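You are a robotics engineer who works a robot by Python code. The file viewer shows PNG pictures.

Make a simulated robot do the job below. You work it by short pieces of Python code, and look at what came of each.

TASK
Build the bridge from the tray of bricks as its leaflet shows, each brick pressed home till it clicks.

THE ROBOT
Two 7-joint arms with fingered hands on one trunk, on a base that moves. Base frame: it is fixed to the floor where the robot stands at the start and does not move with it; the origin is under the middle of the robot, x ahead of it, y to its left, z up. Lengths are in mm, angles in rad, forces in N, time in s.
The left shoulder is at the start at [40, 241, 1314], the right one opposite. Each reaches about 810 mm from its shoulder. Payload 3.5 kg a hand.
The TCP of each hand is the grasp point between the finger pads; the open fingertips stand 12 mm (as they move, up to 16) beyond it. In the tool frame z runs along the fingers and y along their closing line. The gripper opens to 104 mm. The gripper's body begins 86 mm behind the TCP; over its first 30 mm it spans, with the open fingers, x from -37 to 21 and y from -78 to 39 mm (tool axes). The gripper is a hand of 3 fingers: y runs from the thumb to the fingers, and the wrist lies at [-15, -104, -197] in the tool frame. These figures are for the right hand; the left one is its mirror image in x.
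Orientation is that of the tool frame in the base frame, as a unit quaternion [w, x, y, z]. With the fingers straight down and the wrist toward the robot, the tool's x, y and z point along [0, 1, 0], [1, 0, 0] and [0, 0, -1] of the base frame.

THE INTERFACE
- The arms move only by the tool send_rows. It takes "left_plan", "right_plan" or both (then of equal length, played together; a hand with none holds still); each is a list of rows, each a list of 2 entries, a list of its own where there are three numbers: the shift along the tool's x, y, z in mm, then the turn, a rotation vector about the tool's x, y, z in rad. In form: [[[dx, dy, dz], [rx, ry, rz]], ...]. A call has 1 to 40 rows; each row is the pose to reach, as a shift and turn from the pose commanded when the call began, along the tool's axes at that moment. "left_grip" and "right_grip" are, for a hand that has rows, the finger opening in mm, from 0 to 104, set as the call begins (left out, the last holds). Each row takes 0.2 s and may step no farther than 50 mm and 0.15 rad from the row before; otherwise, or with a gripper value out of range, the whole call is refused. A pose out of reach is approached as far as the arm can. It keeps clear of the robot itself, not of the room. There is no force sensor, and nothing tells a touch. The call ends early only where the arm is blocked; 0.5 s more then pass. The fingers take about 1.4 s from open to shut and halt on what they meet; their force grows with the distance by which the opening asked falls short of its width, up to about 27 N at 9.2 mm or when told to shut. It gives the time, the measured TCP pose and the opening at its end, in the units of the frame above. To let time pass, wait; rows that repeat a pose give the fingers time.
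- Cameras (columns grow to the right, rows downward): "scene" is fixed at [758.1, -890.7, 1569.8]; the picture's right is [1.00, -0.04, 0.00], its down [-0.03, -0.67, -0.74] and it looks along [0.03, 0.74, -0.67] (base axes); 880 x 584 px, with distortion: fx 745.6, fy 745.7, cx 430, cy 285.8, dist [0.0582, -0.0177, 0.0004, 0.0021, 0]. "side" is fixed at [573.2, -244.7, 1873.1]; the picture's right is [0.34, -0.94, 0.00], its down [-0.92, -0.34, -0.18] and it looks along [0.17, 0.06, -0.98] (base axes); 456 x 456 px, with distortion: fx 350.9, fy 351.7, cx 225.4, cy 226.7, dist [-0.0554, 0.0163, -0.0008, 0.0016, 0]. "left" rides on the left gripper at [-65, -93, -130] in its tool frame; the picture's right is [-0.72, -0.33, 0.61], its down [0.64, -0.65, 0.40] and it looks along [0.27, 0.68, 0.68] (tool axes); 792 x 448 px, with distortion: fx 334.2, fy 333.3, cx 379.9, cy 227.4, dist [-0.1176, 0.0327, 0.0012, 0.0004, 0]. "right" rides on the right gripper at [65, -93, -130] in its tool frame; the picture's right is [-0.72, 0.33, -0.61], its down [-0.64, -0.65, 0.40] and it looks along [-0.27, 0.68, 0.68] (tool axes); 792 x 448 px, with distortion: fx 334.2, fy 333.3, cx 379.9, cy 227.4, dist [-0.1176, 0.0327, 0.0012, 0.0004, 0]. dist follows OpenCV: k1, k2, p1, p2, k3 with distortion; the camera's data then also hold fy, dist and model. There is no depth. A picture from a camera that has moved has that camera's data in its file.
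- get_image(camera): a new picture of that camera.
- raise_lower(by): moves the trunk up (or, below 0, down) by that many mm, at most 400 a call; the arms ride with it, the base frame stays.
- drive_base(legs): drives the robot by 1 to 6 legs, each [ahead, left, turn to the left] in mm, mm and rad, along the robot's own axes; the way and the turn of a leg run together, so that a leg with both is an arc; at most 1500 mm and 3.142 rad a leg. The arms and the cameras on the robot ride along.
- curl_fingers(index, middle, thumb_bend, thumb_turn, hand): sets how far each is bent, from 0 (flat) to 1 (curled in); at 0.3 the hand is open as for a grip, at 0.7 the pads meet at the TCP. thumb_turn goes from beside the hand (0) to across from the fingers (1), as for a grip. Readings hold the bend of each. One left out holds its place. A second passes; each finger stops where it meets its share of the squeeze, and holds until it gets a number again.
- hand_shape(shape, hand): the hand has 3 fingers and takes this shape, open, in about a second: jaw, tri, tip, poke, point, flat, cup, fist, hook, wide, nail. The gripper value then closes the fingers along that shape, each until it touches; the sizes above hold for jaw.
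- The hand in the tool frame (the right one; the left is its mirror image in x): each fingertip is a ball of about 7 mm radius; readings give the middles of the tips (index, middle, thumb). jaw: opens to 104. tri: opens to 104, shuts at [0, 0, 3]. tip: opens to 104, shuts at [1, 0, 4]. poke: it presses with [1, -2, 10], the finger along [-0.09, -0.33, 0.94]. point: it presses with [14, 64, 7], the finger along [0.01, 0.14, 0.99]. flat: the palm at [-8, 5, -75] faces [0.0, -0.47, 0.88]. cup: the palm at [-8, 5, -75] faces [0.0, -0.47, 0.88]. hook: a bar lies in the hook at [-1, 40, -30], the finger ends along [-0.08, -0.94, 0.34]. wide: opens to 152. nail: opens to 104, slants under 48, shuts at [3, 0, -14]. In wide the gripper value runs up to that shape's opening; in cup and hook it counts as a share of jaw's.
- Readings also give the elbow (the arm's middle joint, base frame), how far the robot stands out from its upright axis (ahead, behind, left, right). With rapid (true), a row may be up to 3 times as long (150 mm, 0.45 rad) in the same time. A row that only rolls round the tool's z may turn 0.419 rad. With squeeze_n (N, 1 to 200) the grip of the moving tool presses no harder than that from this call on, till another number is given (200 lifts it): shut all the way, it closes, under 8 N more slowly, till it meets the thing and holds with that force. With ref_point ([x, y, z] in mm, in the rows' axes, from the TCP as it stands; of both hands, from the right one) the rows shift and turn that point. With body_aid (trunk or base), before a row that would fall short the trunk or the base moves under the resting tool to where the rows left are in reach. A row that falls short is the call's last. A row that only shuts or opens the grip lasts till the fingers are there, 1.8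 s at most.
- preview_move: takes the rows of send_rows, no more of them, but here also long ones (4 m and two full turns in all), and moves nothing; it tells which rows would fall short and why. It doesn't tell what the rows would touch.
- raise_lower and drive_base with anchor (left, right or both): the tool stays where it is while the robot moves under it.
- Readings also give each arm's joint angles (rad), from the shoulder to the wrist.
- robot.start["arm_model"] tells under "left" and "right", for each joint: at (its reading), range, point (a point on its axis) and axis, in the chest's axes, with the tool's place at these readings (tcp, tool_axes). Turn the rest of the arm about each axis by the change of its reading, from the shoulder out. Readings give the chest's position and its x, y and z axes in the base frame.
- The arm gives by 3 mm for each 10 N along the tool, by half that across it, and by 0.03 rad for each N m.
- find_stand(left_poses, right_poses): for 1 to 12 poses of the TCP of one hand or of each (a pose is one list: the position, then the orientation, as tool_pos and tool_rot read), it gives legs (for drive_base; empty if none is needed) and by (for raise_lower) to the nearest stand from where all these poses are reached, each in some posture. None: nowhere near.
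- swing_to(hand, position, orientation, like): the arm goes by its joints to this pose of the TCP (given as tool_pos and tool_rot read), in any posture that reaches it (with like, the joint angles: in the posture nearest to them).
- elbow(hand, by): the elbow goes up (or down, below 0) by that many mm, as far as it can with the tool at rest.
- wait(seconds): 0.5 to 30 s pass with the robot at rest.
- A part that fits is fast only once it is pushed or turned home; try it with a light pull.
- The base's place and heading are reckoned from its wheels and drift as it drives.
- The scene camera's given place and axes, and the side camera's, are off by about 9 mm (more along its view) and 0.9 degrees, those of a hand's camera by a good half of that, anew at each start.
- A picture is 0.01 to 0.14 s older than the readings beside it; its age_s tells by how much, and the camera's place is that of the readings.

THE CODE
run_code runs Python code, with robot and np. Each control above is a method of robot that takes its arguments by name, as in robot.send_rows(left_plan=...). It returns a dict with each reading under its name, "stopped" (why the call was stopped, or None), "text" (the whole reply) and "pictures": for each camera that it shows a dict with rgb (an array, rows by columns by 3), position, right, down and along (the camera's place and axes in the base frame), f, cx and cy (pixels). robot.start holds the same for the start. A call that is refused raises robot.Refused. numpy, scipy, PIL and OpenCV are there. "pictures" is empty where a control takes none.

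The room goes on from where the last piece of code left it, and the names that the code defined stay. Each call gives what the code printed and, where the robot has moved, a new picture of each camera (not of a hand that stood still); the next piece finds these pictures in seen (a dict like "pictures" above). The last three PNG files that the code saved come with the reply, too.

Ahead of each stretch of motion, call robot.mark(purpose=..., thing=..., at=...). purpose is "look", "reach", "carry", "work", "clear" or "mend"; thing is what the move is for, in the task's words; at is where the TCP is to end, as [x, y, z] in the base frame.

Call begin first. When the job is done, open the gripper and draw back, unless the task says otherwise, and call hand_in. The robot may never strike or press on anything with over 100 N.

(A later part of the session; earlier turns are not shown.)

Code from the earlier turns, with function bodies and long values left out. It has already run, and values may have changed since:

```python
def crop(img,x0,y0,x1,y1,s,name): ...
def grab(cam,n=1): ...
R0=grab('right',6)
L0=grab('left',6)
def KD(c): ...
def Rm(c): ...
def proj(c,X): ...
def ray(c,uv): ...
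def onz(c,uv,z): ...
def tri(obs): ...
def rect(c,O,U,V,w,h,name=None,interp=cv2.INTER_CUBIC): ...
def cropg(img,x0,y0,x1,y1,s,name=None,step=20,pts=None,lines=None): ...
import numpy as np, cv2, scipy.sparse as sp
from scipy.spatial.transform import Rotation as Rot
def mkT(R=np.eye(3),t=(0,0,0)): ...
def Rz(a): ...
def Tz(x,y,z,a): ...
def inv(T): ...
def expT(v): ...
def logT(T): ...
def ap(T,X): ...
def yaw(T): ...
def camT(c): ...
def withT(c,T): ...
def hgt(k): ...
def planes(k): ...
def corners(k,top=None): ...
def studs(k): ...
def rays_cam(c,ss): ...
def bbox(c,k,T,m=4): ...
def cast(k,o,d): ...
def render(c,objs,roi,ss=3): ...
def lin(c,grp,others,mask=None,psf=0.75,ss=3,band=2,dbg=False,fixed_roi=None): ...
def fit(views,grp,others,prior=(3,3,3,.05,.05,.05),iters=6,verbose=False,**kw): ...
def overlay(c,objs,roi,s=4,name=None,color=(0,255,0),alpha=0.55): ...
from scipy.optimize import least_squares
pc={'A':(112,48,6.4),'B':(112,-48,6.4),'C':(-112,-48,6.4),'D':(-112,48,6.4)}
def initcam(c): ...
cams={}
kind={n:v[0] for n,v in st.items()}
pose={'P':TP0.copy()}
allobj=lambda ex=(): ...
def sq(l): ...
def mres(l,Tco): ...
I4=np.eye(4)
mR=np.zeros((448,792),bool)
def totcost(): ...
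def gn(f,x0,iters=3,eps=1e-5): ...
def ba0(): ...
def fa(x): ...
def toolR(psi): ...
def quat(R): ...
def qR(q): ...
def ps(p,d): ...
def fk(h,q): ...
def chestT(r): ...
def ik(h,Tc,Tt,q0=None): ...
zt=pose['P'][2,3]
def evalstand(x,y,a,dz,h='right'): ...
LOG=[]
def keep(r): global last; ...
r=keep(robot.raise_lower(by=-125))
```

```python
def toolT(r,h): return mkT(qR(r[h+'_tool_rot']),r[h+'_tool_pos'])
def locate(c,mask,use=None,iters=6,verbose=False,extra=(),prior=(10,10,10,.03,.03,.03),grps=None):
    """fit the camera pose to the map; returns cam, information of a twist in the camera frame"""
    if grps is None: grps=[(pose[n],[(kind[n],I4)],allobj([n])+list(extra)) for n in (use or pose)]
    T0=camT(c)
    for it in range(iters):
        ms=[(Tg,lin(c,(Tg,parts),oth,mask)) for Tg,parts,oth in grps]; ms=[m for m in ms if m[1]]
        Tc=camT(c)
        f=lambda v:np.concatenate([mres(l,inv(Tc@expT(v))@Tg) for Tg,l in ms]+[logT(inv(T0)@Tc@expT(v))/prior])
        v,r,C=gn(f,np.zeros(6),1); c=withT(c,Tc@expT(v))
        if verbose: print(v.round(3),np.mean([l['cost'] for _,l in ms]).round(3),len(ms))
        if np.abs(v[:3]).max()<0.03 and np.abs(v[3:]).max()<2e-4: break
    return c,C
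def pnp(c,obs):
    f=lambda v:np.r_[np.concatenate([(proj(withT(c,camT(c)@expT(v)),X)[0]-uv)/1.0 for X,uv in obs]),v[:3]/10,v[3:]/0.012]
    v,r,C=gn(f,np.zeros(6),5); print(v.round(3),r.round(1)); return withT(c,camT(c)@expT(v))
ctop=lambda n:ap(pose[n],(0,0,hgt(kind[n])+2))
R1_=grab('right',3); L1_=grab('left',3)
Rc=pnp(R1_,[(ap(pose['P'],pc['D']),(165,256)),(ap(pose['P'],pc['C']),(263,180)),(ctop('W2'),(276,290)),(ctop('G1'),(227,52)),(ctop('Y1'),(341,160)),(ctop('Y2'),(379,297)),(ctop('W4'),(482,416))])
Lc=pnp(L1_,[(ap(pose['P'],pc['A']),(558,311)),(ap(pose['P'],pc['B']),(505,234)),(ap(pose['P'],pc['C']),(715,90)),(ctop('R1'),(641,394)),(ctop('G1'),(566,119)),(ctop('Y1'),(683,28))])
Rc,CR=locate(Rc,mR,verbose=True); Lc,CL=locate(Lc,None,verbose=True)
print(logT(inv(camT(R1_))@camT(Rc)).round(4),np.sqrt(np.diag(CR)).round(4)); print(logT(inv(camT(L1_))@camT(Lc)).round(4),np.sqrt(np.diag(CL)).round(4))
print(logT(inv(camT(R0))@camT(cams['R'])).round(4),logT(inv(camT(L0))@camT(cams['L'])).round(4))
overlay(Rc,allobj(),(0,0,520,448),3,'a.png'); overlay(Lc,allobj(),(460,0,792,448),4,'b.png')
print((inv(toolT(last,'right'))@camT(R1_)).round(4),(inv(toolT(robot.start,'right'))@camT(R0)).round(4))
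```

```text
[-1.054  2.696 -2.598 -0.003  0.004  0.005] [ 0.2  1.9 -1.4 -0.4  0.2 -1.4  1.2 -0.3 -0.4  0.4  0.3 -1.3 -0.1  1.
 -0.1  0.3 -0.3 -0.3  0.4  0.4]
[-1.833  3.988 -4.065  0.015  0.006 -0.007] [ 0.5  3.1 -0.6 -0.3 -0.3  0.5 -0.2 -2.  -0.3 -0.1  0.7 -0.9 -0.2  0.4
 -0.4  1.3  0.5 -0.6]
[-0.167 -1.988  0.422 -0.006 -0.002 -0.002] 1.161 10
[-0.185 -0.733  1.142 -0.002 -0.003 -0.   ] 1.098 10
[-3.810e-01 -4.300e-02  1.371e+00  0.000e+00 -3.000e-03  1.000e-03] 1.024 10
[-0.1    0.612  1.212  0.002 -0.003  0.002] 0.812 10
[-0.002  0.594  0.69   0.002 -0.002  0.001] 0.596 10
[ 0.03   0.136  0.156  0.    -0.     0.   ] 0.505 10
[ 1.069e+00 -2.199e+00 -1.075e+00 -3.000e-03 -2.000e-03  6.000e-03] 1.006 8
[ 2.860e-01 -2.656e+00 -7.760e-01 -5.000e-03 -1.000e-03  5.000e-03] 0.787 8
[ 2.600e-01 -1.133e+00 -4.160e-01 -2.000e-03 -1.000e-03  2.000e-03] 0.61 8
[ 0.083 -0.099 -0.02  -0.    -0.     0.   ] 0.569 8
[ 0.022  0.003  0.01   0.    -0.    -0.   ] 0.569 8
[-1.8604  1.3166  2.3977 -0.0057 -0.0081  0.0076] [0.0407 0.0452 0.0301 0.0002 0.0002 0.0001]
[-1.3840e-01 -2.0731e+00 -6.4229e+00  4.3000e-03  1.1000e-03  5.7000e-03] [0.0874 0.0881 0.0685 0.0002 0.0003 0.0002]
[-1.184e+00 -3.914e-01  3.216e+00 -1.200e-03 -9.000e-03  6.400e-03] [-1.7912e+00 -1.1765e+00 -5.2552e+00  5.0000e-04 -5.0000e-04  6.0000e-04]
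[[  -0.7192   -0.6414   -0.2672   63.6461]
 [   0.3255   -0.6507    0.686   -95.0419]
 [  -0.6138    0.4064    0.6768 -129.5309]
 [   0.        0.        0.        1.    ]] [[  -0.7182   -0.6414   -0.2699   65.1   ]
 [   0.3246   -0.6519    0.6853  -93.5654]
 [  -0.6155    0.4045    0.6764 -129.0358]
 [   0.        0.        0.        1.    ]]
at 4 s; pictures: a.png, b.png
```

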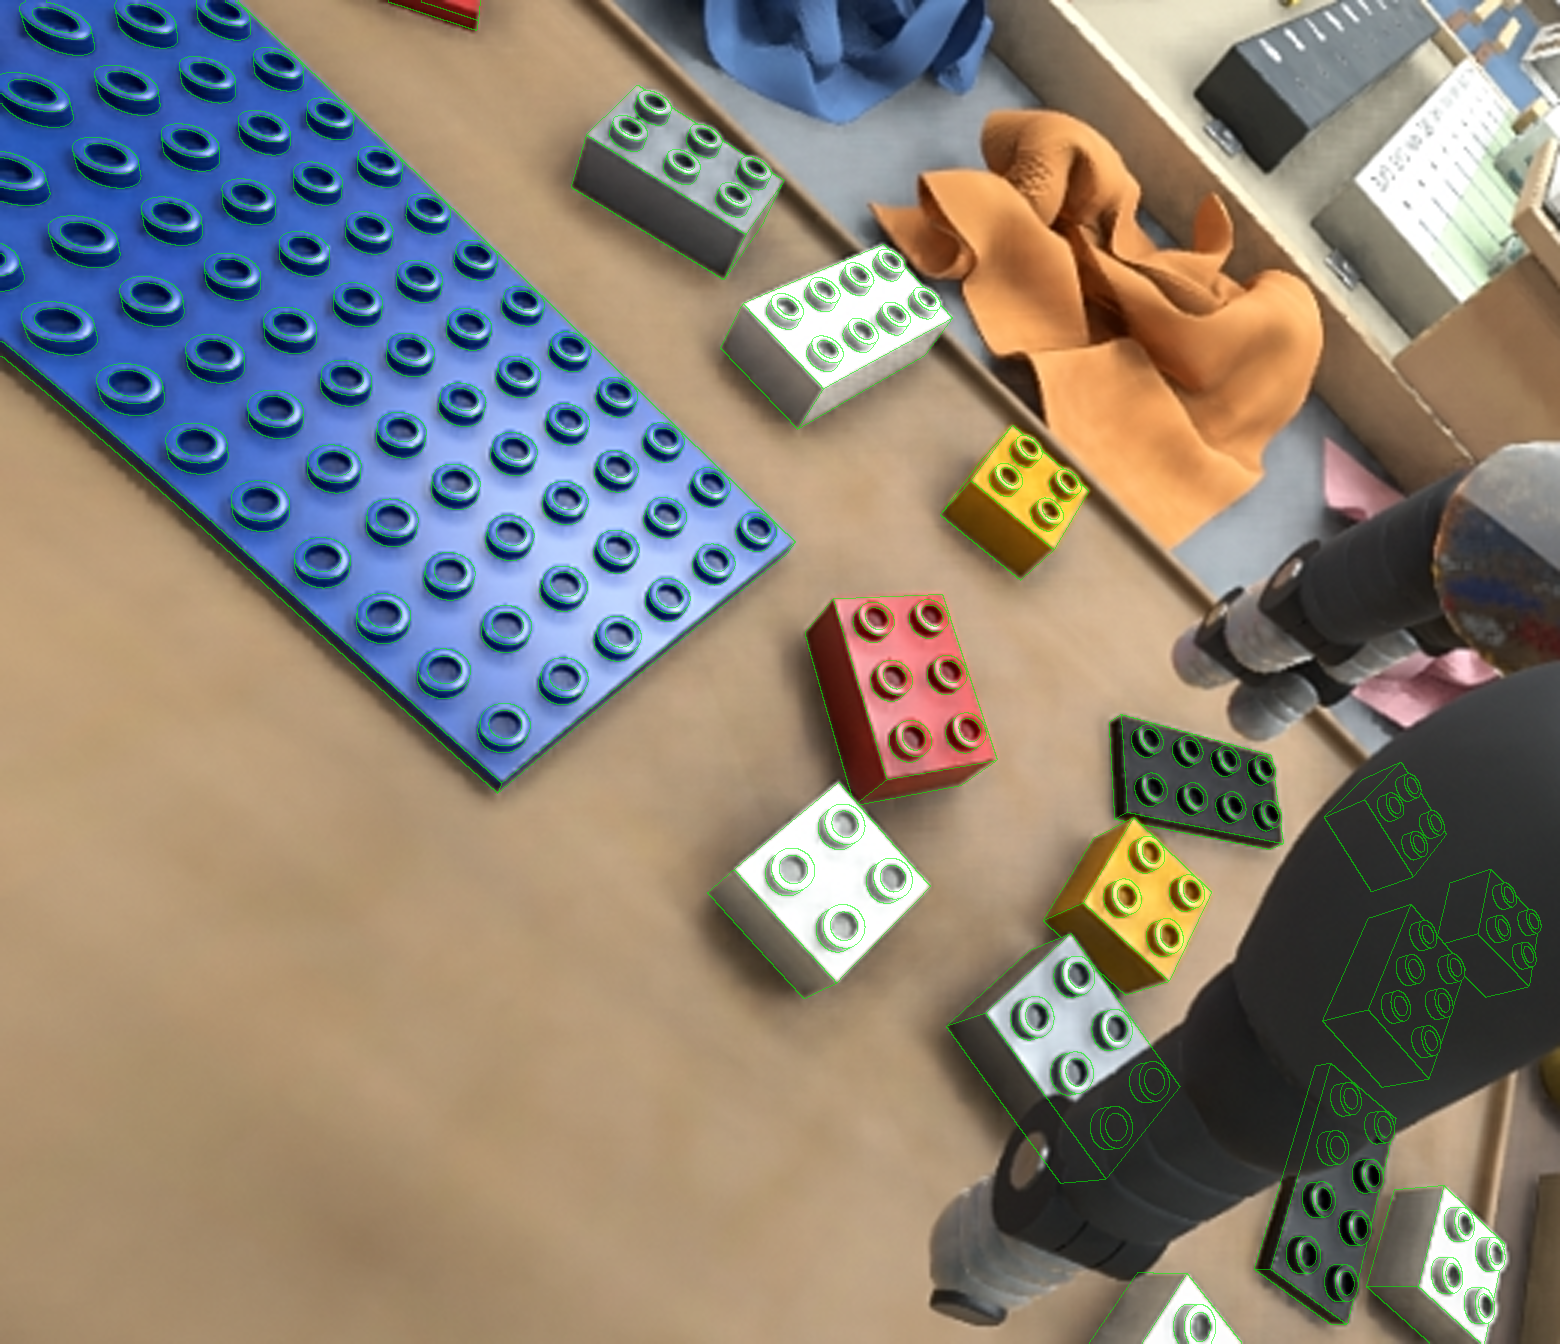

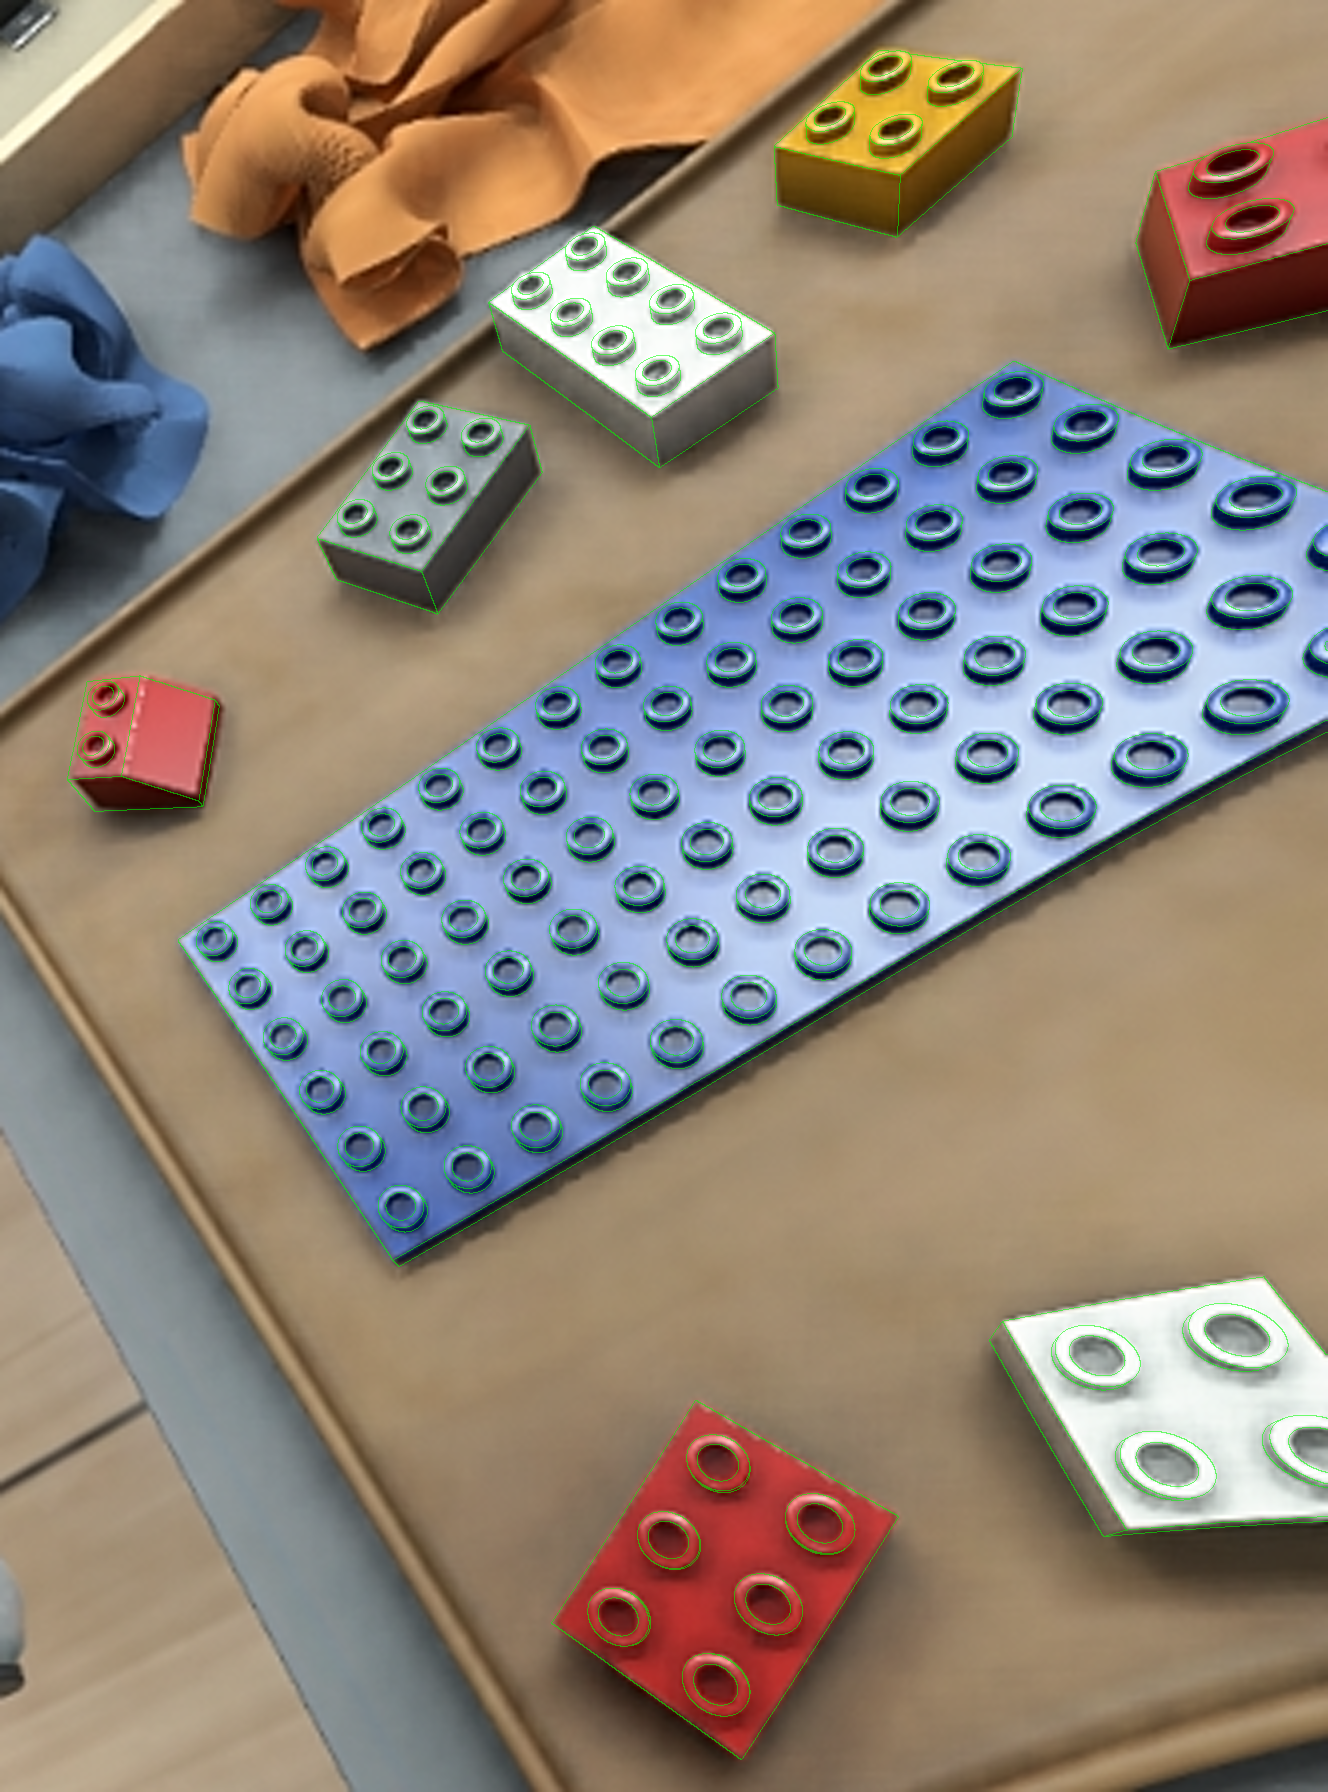

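```python
for i in range(2):
    r=robot.get_image(camera='right'); print(r['text']); print(r['pictures']['right']['position'])
X0={'right':mkT(np.array([[-0.72,0.33,-0.61],[-0.64,-0.65,0.40],[-0.27,0.68,0.68]]).T,(65,-93,-130))}
print(r.keys())
Tt=camT(R1_)@inv(X0['right'])
tips=ap(Tt,last['right_fingertips']); uv=proj(R1_,tips); print(uv)
cropg(R1_['rgb'],280,160,500,448,5,'a.png',pts=uv)
cropg(seen['scene']['rgb'],270,220,420,360,8,'b.png',pts=proj(cams['S'],tips))
```

```text
taken
[ 554.6 -137.4  969.7]
taken
[ 554.6 -137.4  969.7]
dict_keys(['stopped', 'text', 'taken', 'pictures'])
[[397.56712898 215.37415285]
 [415.28014154 232.96163193]
 [325.09587295 405.16397315]]
at 4 s; pictures: a.png, b.png
```

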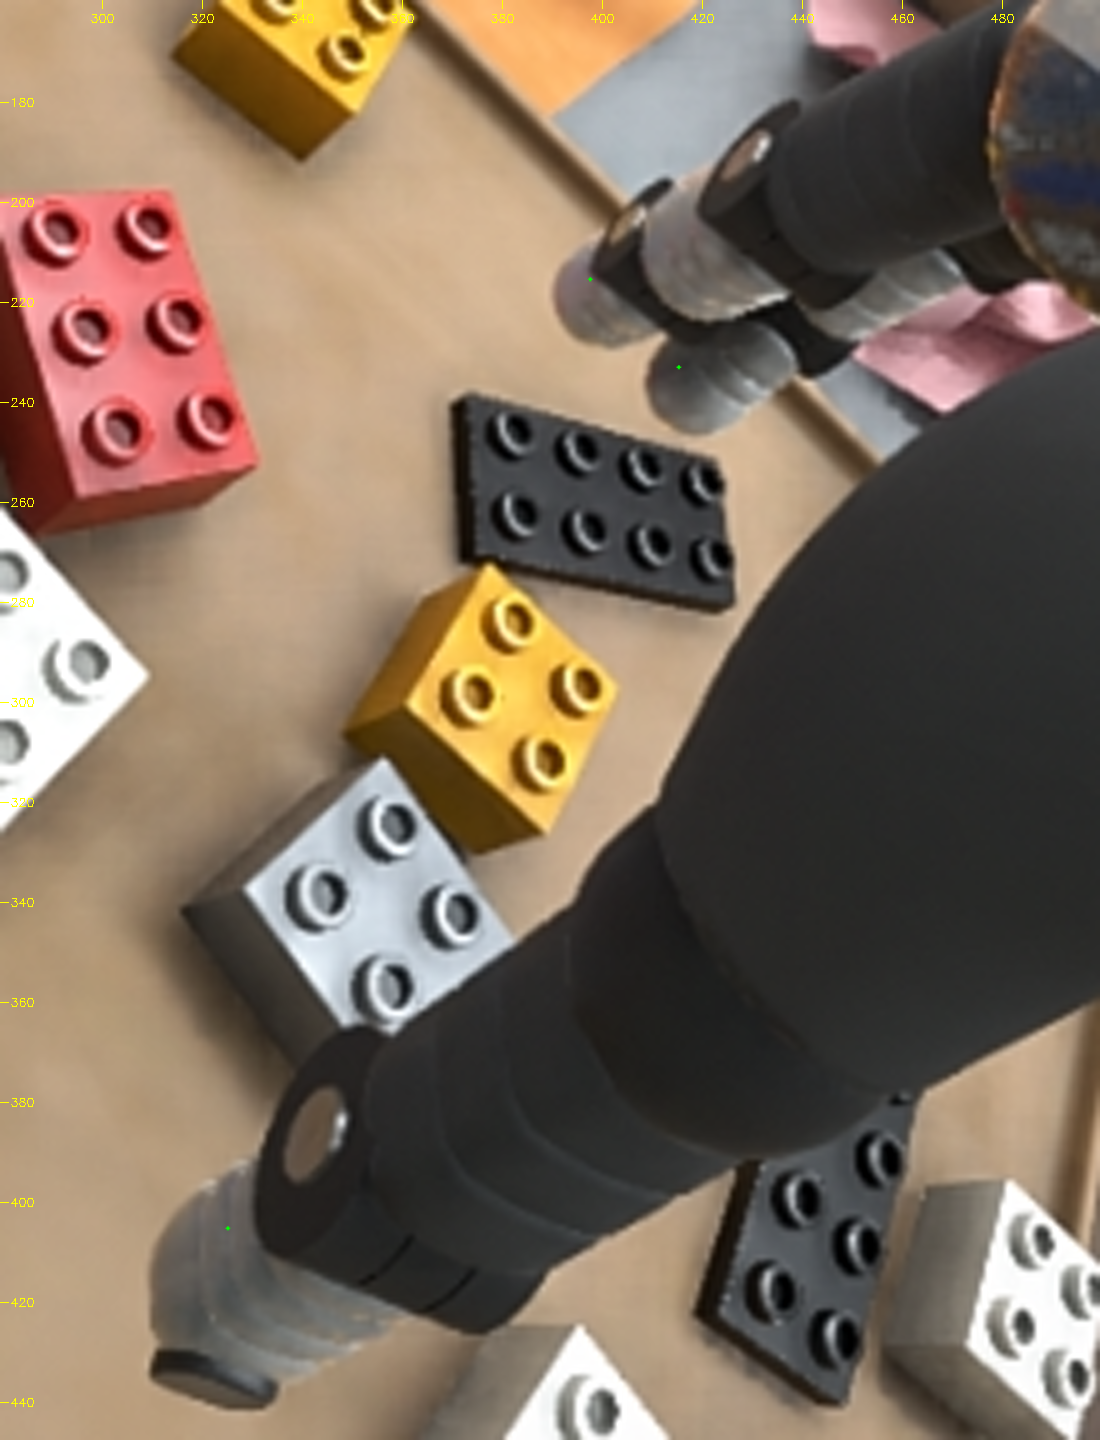

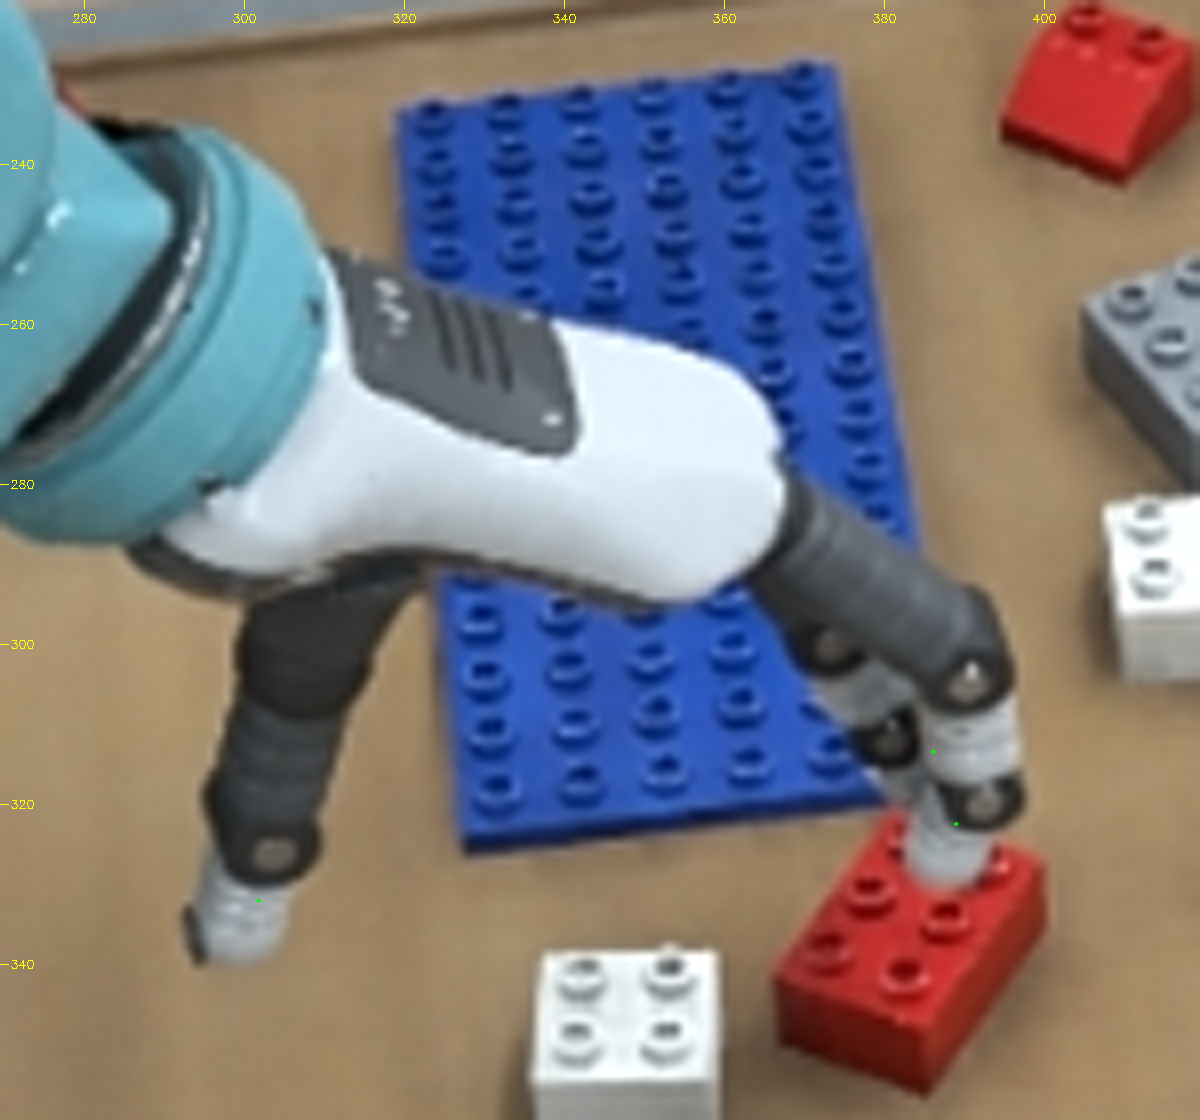

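```python
def avgT(Ts):
    R=Rot.from_matrix([T[:3,:3] for T in Ts]).mean().as_matrix(); return mkT(R,np.mean([T[:3,3] for T in Ts],0))
Mx=np.diag([-1,1,1,1.])
sm=[inv(toolT(last,'right'))@camT(R1_),inv(toolT(robot.start,'right'))@camT(R0),Mx@inv(toolT(last,'left'))@camT(L1_)@Mx,Mx@inv(toolT(robot.start,'left'))@camT(L0)@Mx]
for T in sm: print(T[:3,3].round(1),logT(inv(avgT(sm))@T)[3:].round(4))
XN={'right':avgT(sm)}; XN['right'][:3,3]=(65,-93.4,-130); XN['left']=Mx@XN['right']@Mx; print(XN['right'].round(4))
# calibration records: (hand, epoch, tool reading, reported cam, located cam)
CAL=[('right',0,toolT(robot.start,'right'),camT(R0),camT(cams['R'])),('left',0,toolT(robot.start,'left'),camT(L0),camT(cams['L'])),
     ('right',1,toolT(last,'right'),camT(R1_),camT(Rc)),('left',1,toolT(last,'left'),camT(L1_),camT(Lc))]
TIP=[('right',last['right_fingertips'][0],(399.7,219.5)),('right',last['right_fingertips'][1],(419,236.5)),('right',last['right_fingertips'][2],(324.5,416.5))]
SC=[(toolT(last,'right'),last['right_fingertips'][2],(299.0,335.2)),(toolT(last,'right'),last['right_fingertips'][1],(387.8,325.3))]
C0=mkT(t=(660,-50,743))
def calib(verbose=True):
    global XC,WM,xcal
    def unp(x):
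        X={'right':XN['right']@expT(x[:6]),'left':XN['left']@expT(x[6:12])}
        tl=mkT(Rot.from_rotvec([x[19],x[20],0]).as_matrix())
        W=[C0@Tz(x[12],x[13],x[14],x[15])@tl@inv(C0),C0@Tz(x[16],x[17],x[14],x[18])@tl@inv(C0)]
        return X,W
    def f(x):
        X,W=unp(x); r=[x[:12]/np.tile([3,3,3,.005,.005,.005],2),x[12:16]/[4,4,4,.008],(x[16:19]-x[[12,13,15]])/[8,8,.01],x[19:21]/0.001]
        sg=np.array([.7,.7,.7,.002,.002,.002])
        for h,e,Tt,Tr,Tl in CAL:
            Ta=W[e]@Tl@inv(X[h])
            r+= [logT(inv(Tt)@Ta)/sg,logT(inv(Tr@inv(XN[h]))@Ta)/sg]
        for h,p,uv in TIP: r.append((proj(withT(R0,X[h]),p)[0]-uv)/1.8)
        for Tt,p,uv in SC: r.append((proj(cams['S'],ap(inv(W[1])@Tt,p))[0]-uv)/0.9)
        return np.concatenate(r)
    xcal,r,C=gn(f,np.zeros(21),3); XC,W=unp(xcal); WM=W[1]
    if verbose: print('cal',xcal.round(4),'\nsd',np.sqrt(np.diag(C)).round(3),'\nrms',np.sqrt((r**2).mean()).round(2),r[-10:].round(1))
calib()
Tc1=chestT(last)
for p,d in (((620,300,860),-30),((600,300,860),-20),((640,290,850),-45),((600,290,830),-45)):
    Tt=mkT(toolR(np.radians(d)),p); q,e,mg=ik('left',Tc1,Tt,last['left_joint angles']); c=withT(L0,Tt@XC['left'])
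    print(p,d,round(e,1),mg.round(2),c['position'].round(),proj(c,ap(pose['P'],[(112,0,6),(-112,0,6),(96,0,130),(-96,0,130)])).round().tolist())
```

```text
[  63.6  -95.  -129.5] [ 0.002  -0.0012 -0.0005]
[  65.1  -93.6 -129. ] [-0.0001  0.0008 -0.0013]
[  63.7  -93.3 -130.1] [ 0.0005 -0.0011  0.0021]
[  65.1  -93.2 -131. ] [-0.0024  0.0016 -0.0003]
[[  -0.7192   -0.6405   -0.2693   65.    ]
 [   0.3243   -0.6523    0.6851  -93.4   ]
 [  -0.6144    0.4054    0.6769 -130.    ]
 [   0.        0.        0.        1.    ]]
cal [-3.5860e-01 -2.5458e+00  3.0902e+00 -3.0000e-04 -9.5000e-03  3.4000e-03
 -4.2076e+00 -2.7246e+00 -5.4229e+00 -0.0000e+00 -1.5000e-03 -4.0000e-04
  1.8034e+00  1.0170e+00  2.1645e+00  1.2000e-03  3.0767e+00  3.5647e+00
  6.7000e-03 -4.0000e-04 -5.0000e-04] 
sd [5.65e-01 6.03e-01 7.86e-01 2.00e-03 2.00e-03 2.00e-03 8.66e-01 8.36e-01
 1.01e+00 2.00e-03 2.00e-03 2.00e-03 8.82e-01 1.03e+00 7.68e-01 3.00e-03
 6.77e-01 6.04e-01 3.00e-03 1.00e-03 1.00e-03] 
rms 0.65 [-0.2 -0.1 -0.9  0.3  1.3 -0.3  0.4 -1.1 -1.1 -0.1]
(620, 300, 860) -30 0.0 [1.5  0.8  2.46 0.46 2.11 0.44 2.66] [506. 291. 997.] [[540.0, 150.0], [586.0, -22.0], [488.0, 21.0], [554.0, -151.0]]
(600, 300, 860) -20 0.0 [1.4  0.68 2.54 0.33 2.29 0.38 2.74] [489. 271. 997.] [[551.0, 147.0], [641.0, -40.0], [507.0, 12.0], [634.0, -215.0]]
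(640, 290, 850) -45 0.0 [1.62 0.83 2.36 0.64 1.94 0.47 2.43] [527. 310. 987.] [[509.0, 156.0], [508.0, 5.0], [441.0, 33.0], [459.0, -94.0]]
(600, 290, 830) -45 0.0 [1.46 0.86 2.42 0.53 1.94 0.5  2.41] [487. 310. 967.] [[458.0, 149.0], [471.0, 5.0], [377.0, 32.0], [413.0, -89.0]]
at 4 s; pictures: none, as the robot has not moved
```

```python
bb=ap(pose['P'],[(112,0,6),(-112,0,6),(96,0,125),(-96,0,125),(112,48,6),(-112,48,6),(112,-48,6)])
def mkL(x): return mkT(Rot.from_rotvec(x[3:6]).as_matrix()@toolR(0),x[:3])
def fo(x):
    Tt=mkL(x); c=withT(L0,Tt@XC['left']); uv=proj(c,bb); p=c['position']
    h=lambda v:np.maximum(v,0)
    tips=ap(Tt,[(0,60,5),(0,-60,5),(0,0,0)])
    return np.r_[h(440-uv[:,0]),h(uv[:,0]-770),h(15-uv[:,1]),h(uv[:,1]-430),(p-[480,270,950])/15,x[3:6]*4,h(280-tips[:,1]),h(810-tips[:,2]),h(270-p[1])]
r=least_squares(fo,[600,300,860,0,0,0],x_scale=[50,50,50,.2,.2,.2]); print(r.x.round(2))
TLp=mkL(r.x); c=withT(L0,TLp@XC['left']); print(c['position'],proj(c,bb).round().tolist(), TLp.round(2))
print(ik('left',Tc1,TLp,last['left_joint angles']))
```

```text
[ 5.8789e+02  2.8230e+02  8.2524e+02 -4.9000e-01 -1.5000e-01 -4.0000e-02]
[472.4095535  289.58211219 961.4652859 ] [[553.0, 240.0], [709.0, 143.0], [582.0, 96.0], [755.0, 15.0], [602.0, 274.0], [770.0, 158.0], [514.0, 214.0]] [[ 7.0000e-02  9.9000e-01  1.3000e-01  5.8789e+02]
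 [ 8.8000e-01 -0.0000e+00 -4.7000e-01  2.8230e+02]
 [-4.7000e-01  1.5000e-01 -8.7000e-01  8.2524e+02]
 [ 0.0000e+00  0.0000e+00  0.0000e+00  1.0000e+00]]
(array([ 0.00606752,  0.12955162,  0.22727976,  2.08996781,  0.83926252,
       -1.33831708, -0.17151204]), np.float64(0.00034585200694080834), array([1.15798752, 0.53098162, 2.33835024, 0.42330219, 2.02307748,
       0.66881292, 2.83045796]))
at 4 s; pictures: none, as the robot has not moved
```

```python
from scipy.spatial.transform import Slerp
def dense(P,rad=35):
    P=[np.array(p,float) for p in P]; out=[P[0]]
    for i in range(1,len(P)-1):
        a,b,c=P[i-1],P[i],P[i+1]; la=np.linalg.norm(a-b); lc=np.linalg.norm(c-b)
        if la<1e-6 or lc<1e-6: continue
        ra=min(rad,la*(0.7 if i==1 else 0.5)); rc=min(rad,lc*(0.7 if i==len(P)-2 else 0.5))
        p0=b+(a-b)/la*ra; p2=b+(c-b)/lc*rc
        out+=list(np.linspace(out[-1],p0,60)[1:])
        out+=[(1-t)**2*p0+2*t*(1-t)*b+t*t*p2 for t in np.linspace(0,1,30)[1:]]
    out+=list(np.linspace(out[-1],P[-1],60)[1:]); return np.array(out)
def path(T0,T1,via=(),vmax=42,wmax=0.13,v0=8,v1=5,acc=14,rad=35,r0=0,r1=0,n=None):
    """flowing path; the turn runs between r0 mm after the start and r1 mm before the end"""
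    D=dense([T0[:3,3],*via,T1[:3,3]],rad); s=np.r_[0,np.cumsum(np.linalg.norm(np.diff(D,axis=0),axis=1)+1e-6)]; L=s[-1]
    u=np.linspace(0,1,600); ss=u*L; D=np.c_[[np.interp(ss,s,D[:,k]) for k in range(3)]].T
    rv=Rot.from_matrix(T1[:3,:3]@T0[:3,:3].T).as_rotvec()
    f=np.clip((ss-r0)/max(L-r0-r1,1e-6),0,1) if L>r0+r1+5 else u
    f=0.6*f+0.4*f*f*(3-2*f)
    v=np.minimum(vmax,np.minimum(np.sqrt(v0**2+2*acc*ss),np.sqrt(v1**2+2*acc*0.7*(L-ss))))
    dt=np.maximum(np.diff(ss)/v[1:],np.diff(f)*np.linalg.norm(rv)/wmax)+1e-9; t=np.r_[0,np.cumsum(dt)]
    N=n or max(1,int(np.ceil(t[-1]))); tt=np.linspace(0,t[-1],N+1)[1:]
    return [mkT(Rot.from_rotvec(rv*np.interp(x,t,f)).as_matrix()@T0[:3,:3],[np.interp(x,t,D[:,k]) for k in range(3)]) for x in tt]
def rows(h,Ts):
    o=[]
    for T in Ts:
        v=logT(inv(cmd[h])@T); o.append([[round(float(a),3) for a in v[:3]],[round(float(a),5) for a in v[3:]]])
    return o
def brief(r,h):
    T=toolT(r,h); d=logT(inv(cmd[h])@T)
    print(h,'t',r['t'],'stop',r['stopped'],'pos',r[h+'_tool_pos'],'read-cmd(tool)',d[:3].round(1),d[3:].round(3),'grip',r[h+'_grip_width'],'tips',r[h+'_fingertips'],'q',r[h+'_joint angles'])
def go(right=None,left=None,**kw):
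    a={}
    if right is not None: a['right_plan']=rows('right',right)
    if left is not None: a['left_plan']=rows('left',left)
    r=keep(robot.send_rows(**a,**kw))
    for h,Ts in (('right',right),('left',left)):
        if Ts is not None: cmd[h]=Ts[-1].copy(); brief(r,h)
    if r['stopped']: print('STOPPED',r['text'])
    return r
def pv(h,Ts): print(robot.preview_move(**{h+'_plan':rows(h,Ts)})['text'])
cmd={}
for h,c in (('right',Rc),('left',Lc)):
    T=WM@camT(c)@inv(XC[h]); print(T[:3,3].round(1),logT(inv(mkT(toolR(0.23)))@T)[3:].round(4))
    cmd[h]=mkT(toolR(0.228),(T[:3,3]+last[h+'_tool_pos'])/2)
def psi_of(T): return np.arctan2(T[1,1],T[0,1])
def graspT(n,psi_deg,zt_=19.0,dx=1.0,dy=0):
    """tool pose (reported base frame) for brick n; closing line snapped to the brick's nearest axis"""
    Tb=WM@pose[n]; a=yaw(Tb); k=np.round((np.radians(psi_deg)-a)/(np.pi/2)); R=toolR(a+k*np.pi/2)
    return mkT(R,Tb[:3,3]+[0,0,zt_]+R[:,0]*dx+R[:,1]*dy)
up=lambda T,z:mkT(T[:3,:3],T[:3,3]+[0,0,z])
Tg1=graspT('G1',28); Th=up(Tg1,32)
TLp=mkL(np.array([590,292,835,-0.49,-0.15,-0.04]))
pr=path(cmd['right'],Th,via=[Th[:3,3]+[-5,-10,35]]); pl=path(cmd['left'],TLp,via=[(588,270,915)],n=len(pr))
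print(len(pr),Th[:3,3]); pv('right',pr); pv('left',pl)
```

```text
[ 660.4 -178.8  839.6] [ 0.0026 -0.0004  0.0025]
[584.7 185.1 924.8] [ 0.0024 -0.0014  0.0022]
9 [767.39611117  37.36208776 796.02019092]
every row is in reach
right fingertips at the last pose, as now bent (base frame): [[813.0, 71.0, 793.0], [823.0, 57.0, 792.0], [714.0, 9.0, 794.0]]
every row is in reach
left fingertips at the last pose, as now bent (base frame): [[647.0, 285.0, 844.0], [649.0, 299.0, 835.0], [531.0, 291.0, 824.0]]
at 4 s; pictures: scene, side
```

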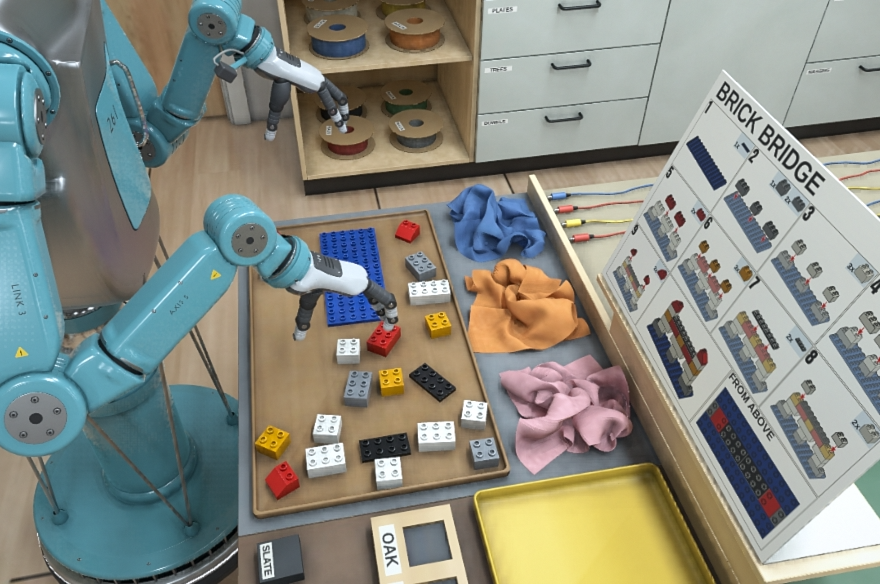

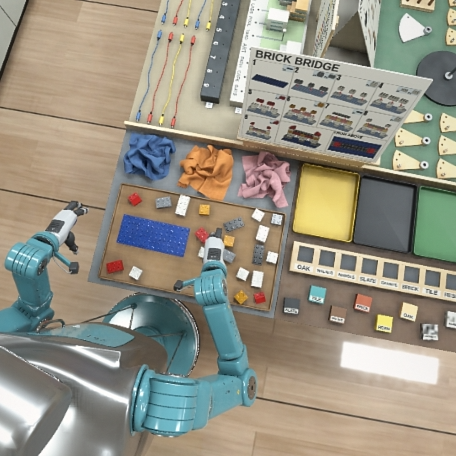

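```python
robot.mark(purpose='reach',thing='grey 2x3 brick',at=Tg1[:3,3].round().tolist())
r=go(pr,pl,right_grip=46)
print(r['text'])
```

```text
right t 6.3 stop None pos [765.0, 37.1, 796.4] read-cmd(tool) [ 0.9 -2.2 -0.4] [0.002 0.003 0.001] grip 45.3 tips [[5.8, 28.8, 4.3], [-10.7, 30.0, 4.1], [-0.5, -29.8, 2.8]] q [0.62, 0.232, -0.665, 1.646, 0.227, -1.285, 0.424]
left t 6.3 stop None pos [590.4, 292.2, 834.4] read-cmd(tool) [0.5 0.3 0.5] [-0.002 -0.002  0.   ] grip 103.8 tips [[-6.0, 57.9, 2.5], [11.2, 58.6, 4.0], [-0.1, -59.6, 2.2]] q [0.002, 0.3, 0.157, 2.089, 0.923, -1.239, -0.059]
t: 6.3
left_tool_pos: [590.4, 292.2, 834.4]
left_tool_rot: [0.225, 0.698, 0.67, -0.119]
left_grip_width: 103.8
left_shape: jaw
left_bend: [0.3, 0.3, 0.3, 0.97]
left_fingertips: [[-6.0, 57.9, 2.5], [11.2, 58.6, 4.0], [-0.1, -59.6, 2.2]]
left_joint angles: [0.002, 0.3, 0.157, 2.089, 0.923, -1.239, -0.059]
left_elbow: [201.8, 336.8, 898.3]
right_tool_pos: [765.0, 37.1, 796.4]
right_tool_rot: [-0.002, 0.508, 0.861, 0.0]
right_grip_width: 45.3
right_shape: jaw
right_bend: [0.52, 0.52, 0.53, 1.0]
right_fingertips: [[5.8, 28.8, 4.3], [-10.7, 30.0, 4.1], [-0.5, -29.8, 2.8]]
right_joint angles: [0.62, 0.232, -0.665, 1.646, 0.227, -1.285, 0.424]
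right_elbow: [508.1, -237.0, 934.7]
left joints allow a turn about the tool's z of: [3.316, -1.396]
right joints allow a turn about the tool's z of: [2.094, -1.745]
trunk travel left (down, up): [-285.0, 470.0]
robot x, y, heading: [220.1, -2.3, 0.23]
stands out: [609.0, 240.0, 394.0, 363.0]
chest position: [269.7, 8.3, 1190.1]
chest axes: [[0.9646, 0.2234, -0.1401], [-0.2256, 0.9742, 0.0], [0.1365, 0.0316, 0.9901]]
at 6 s; pictures: scene, right, left, side
```

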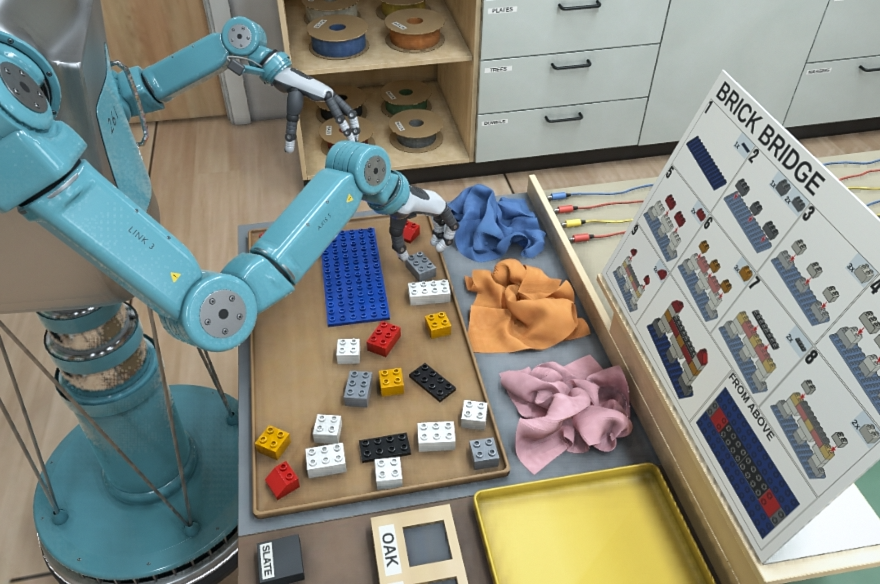

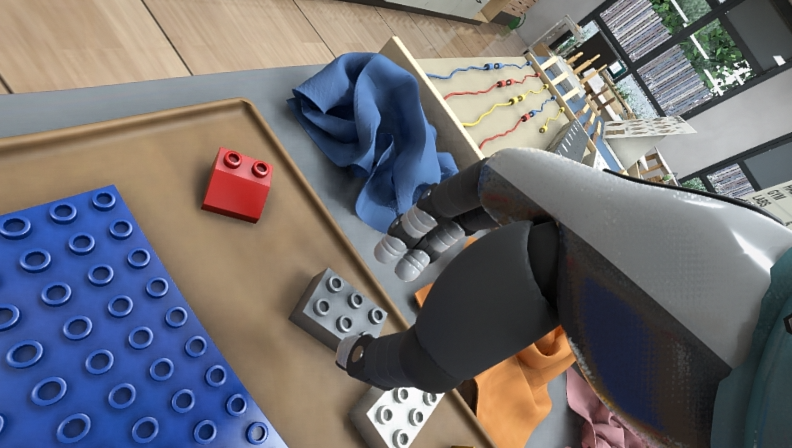

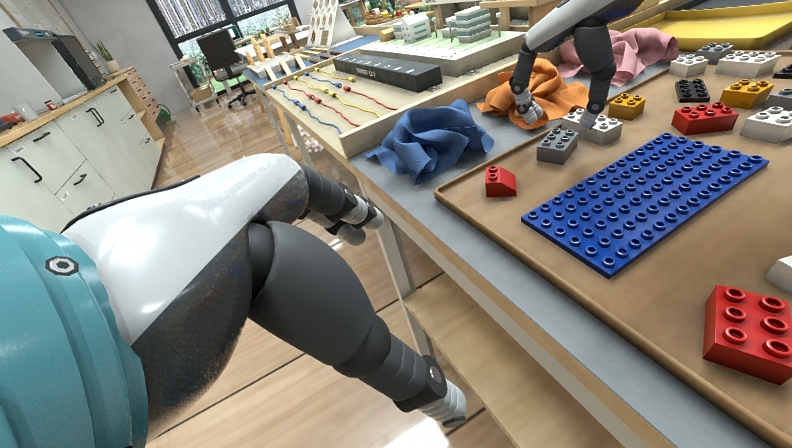

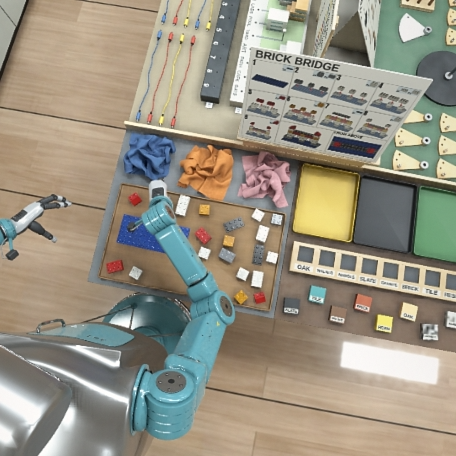

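```python
def pmask(*polys,shape=(448,792)):
    m=np.zeros(shape,np.uint8)
    for p in polys: cv2.fillPoly(m,[np.array(p,np.int32)],1)
    return m>0
mR46=pmask([(370,250),(400,210),(440,175),(490,143),(792,143),(792,448),(640,448),(560,335),(450,398),(380,395),(332,370),(332,340),(355,329),(405,328),(420,295),(395,280)])
mLop=pmask([(0,210),(70,220),(260,148),(300,150),(388,205),(385,235),(350,255),(400,330),(450,360),(472,425),(440,448),(0,448)])
def guess(c,h): return withT(c,inv(WM)@camT(c)@inv(XN[h])@XC[h])
def snap(h,mask,n=2,use=None,rec=True,**kw):
    c0=grab(h,n); c,C=locate(guess(c0,h),mask,use=use,iters=10,**kw)
    if rec: CAL.append((h,1,toolT(last,h),camT(c0),camT(c)))
    return c
Rc=snap('right',mR46,verbose=True); Lc=snap('left',mLop|pmask([(505,0),(660,0),(620,130),(505,130)]),verbose=True)
overlay(Rc,allobj(),(0,120,500,448),3,'a.png'); cropg(Rc['rgb'],320,190,480,400,6,'b.png',10,pts=proj(withT(Rc,XC['right']),last['right_fingertips']))
cropg(Lc['rgb'],490,40,640,180,8,'c.png',10,pts=proj(Lc,ap(camT(Rc)@inv(XC['right']),last['right_fingertips'])))
```

```text
[ 2.145 -0.247  0.959 -0.004 -0.012  0.003] 0.841 5
[ 1.158e+00  2.200e-01  5.190e-01 -1.000e-03 -7.000e-03  2.000e-03] 0.733 5
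[-0.117  0.632 -0.035  0.002  0.     0.001] 0.638 5
[-0.69   0.789 -0.21   0.004  0.004 -0.   ] 0.592 5
[-1.311e+00  9.160e-01 -3.290e-01  5.000e-03  7.000e-03 -1.000e-03] 0.565 5
[-1.275  0.464 -0.201  0.002  0.006 -0.002] 0.531 5
[-0.449 -0.148  0.06  -0.001  0.002 -0.001] 0.511 5
[ 0.001 -0.296  0.161 -0.002 -0.    -0.001] 0.505 5
[ 0.078 -0.223  0.128 -0.001 -0.001 -0.   ] 0.508 5
[ 0.073 -0.146  0.09  -0.001 -0.001 -0.   ] 0.512 5
[-1.618 -0.809 -0.621 -0.005  0.    -0.   ] 0.941 16
[ 0.029 -0.013 -0.169 -0.001 -0.002 -0.   ] 0.757 16
[ 0.604  0.584  0.644  0.002 -0.001 -0.   ] 0.597 16
[ 0.444  0.624  0.779  0.002 -0.    -0.   ] 0.561 16
[0.24  0.43  0.507 0.002 0.    0.   ] 0.533 16
[0.065 0.131 0.136 0.    0.    0.   ] 0.521 16
[ 0.023  0.031  0.025  0.    -0.     0.   ] 0.523 16
[ 0.     0.002 -0.005  0.    -0.    -0.   ] 0.524 16
at 6 s; pictures: a.png, b.png, c.png
```

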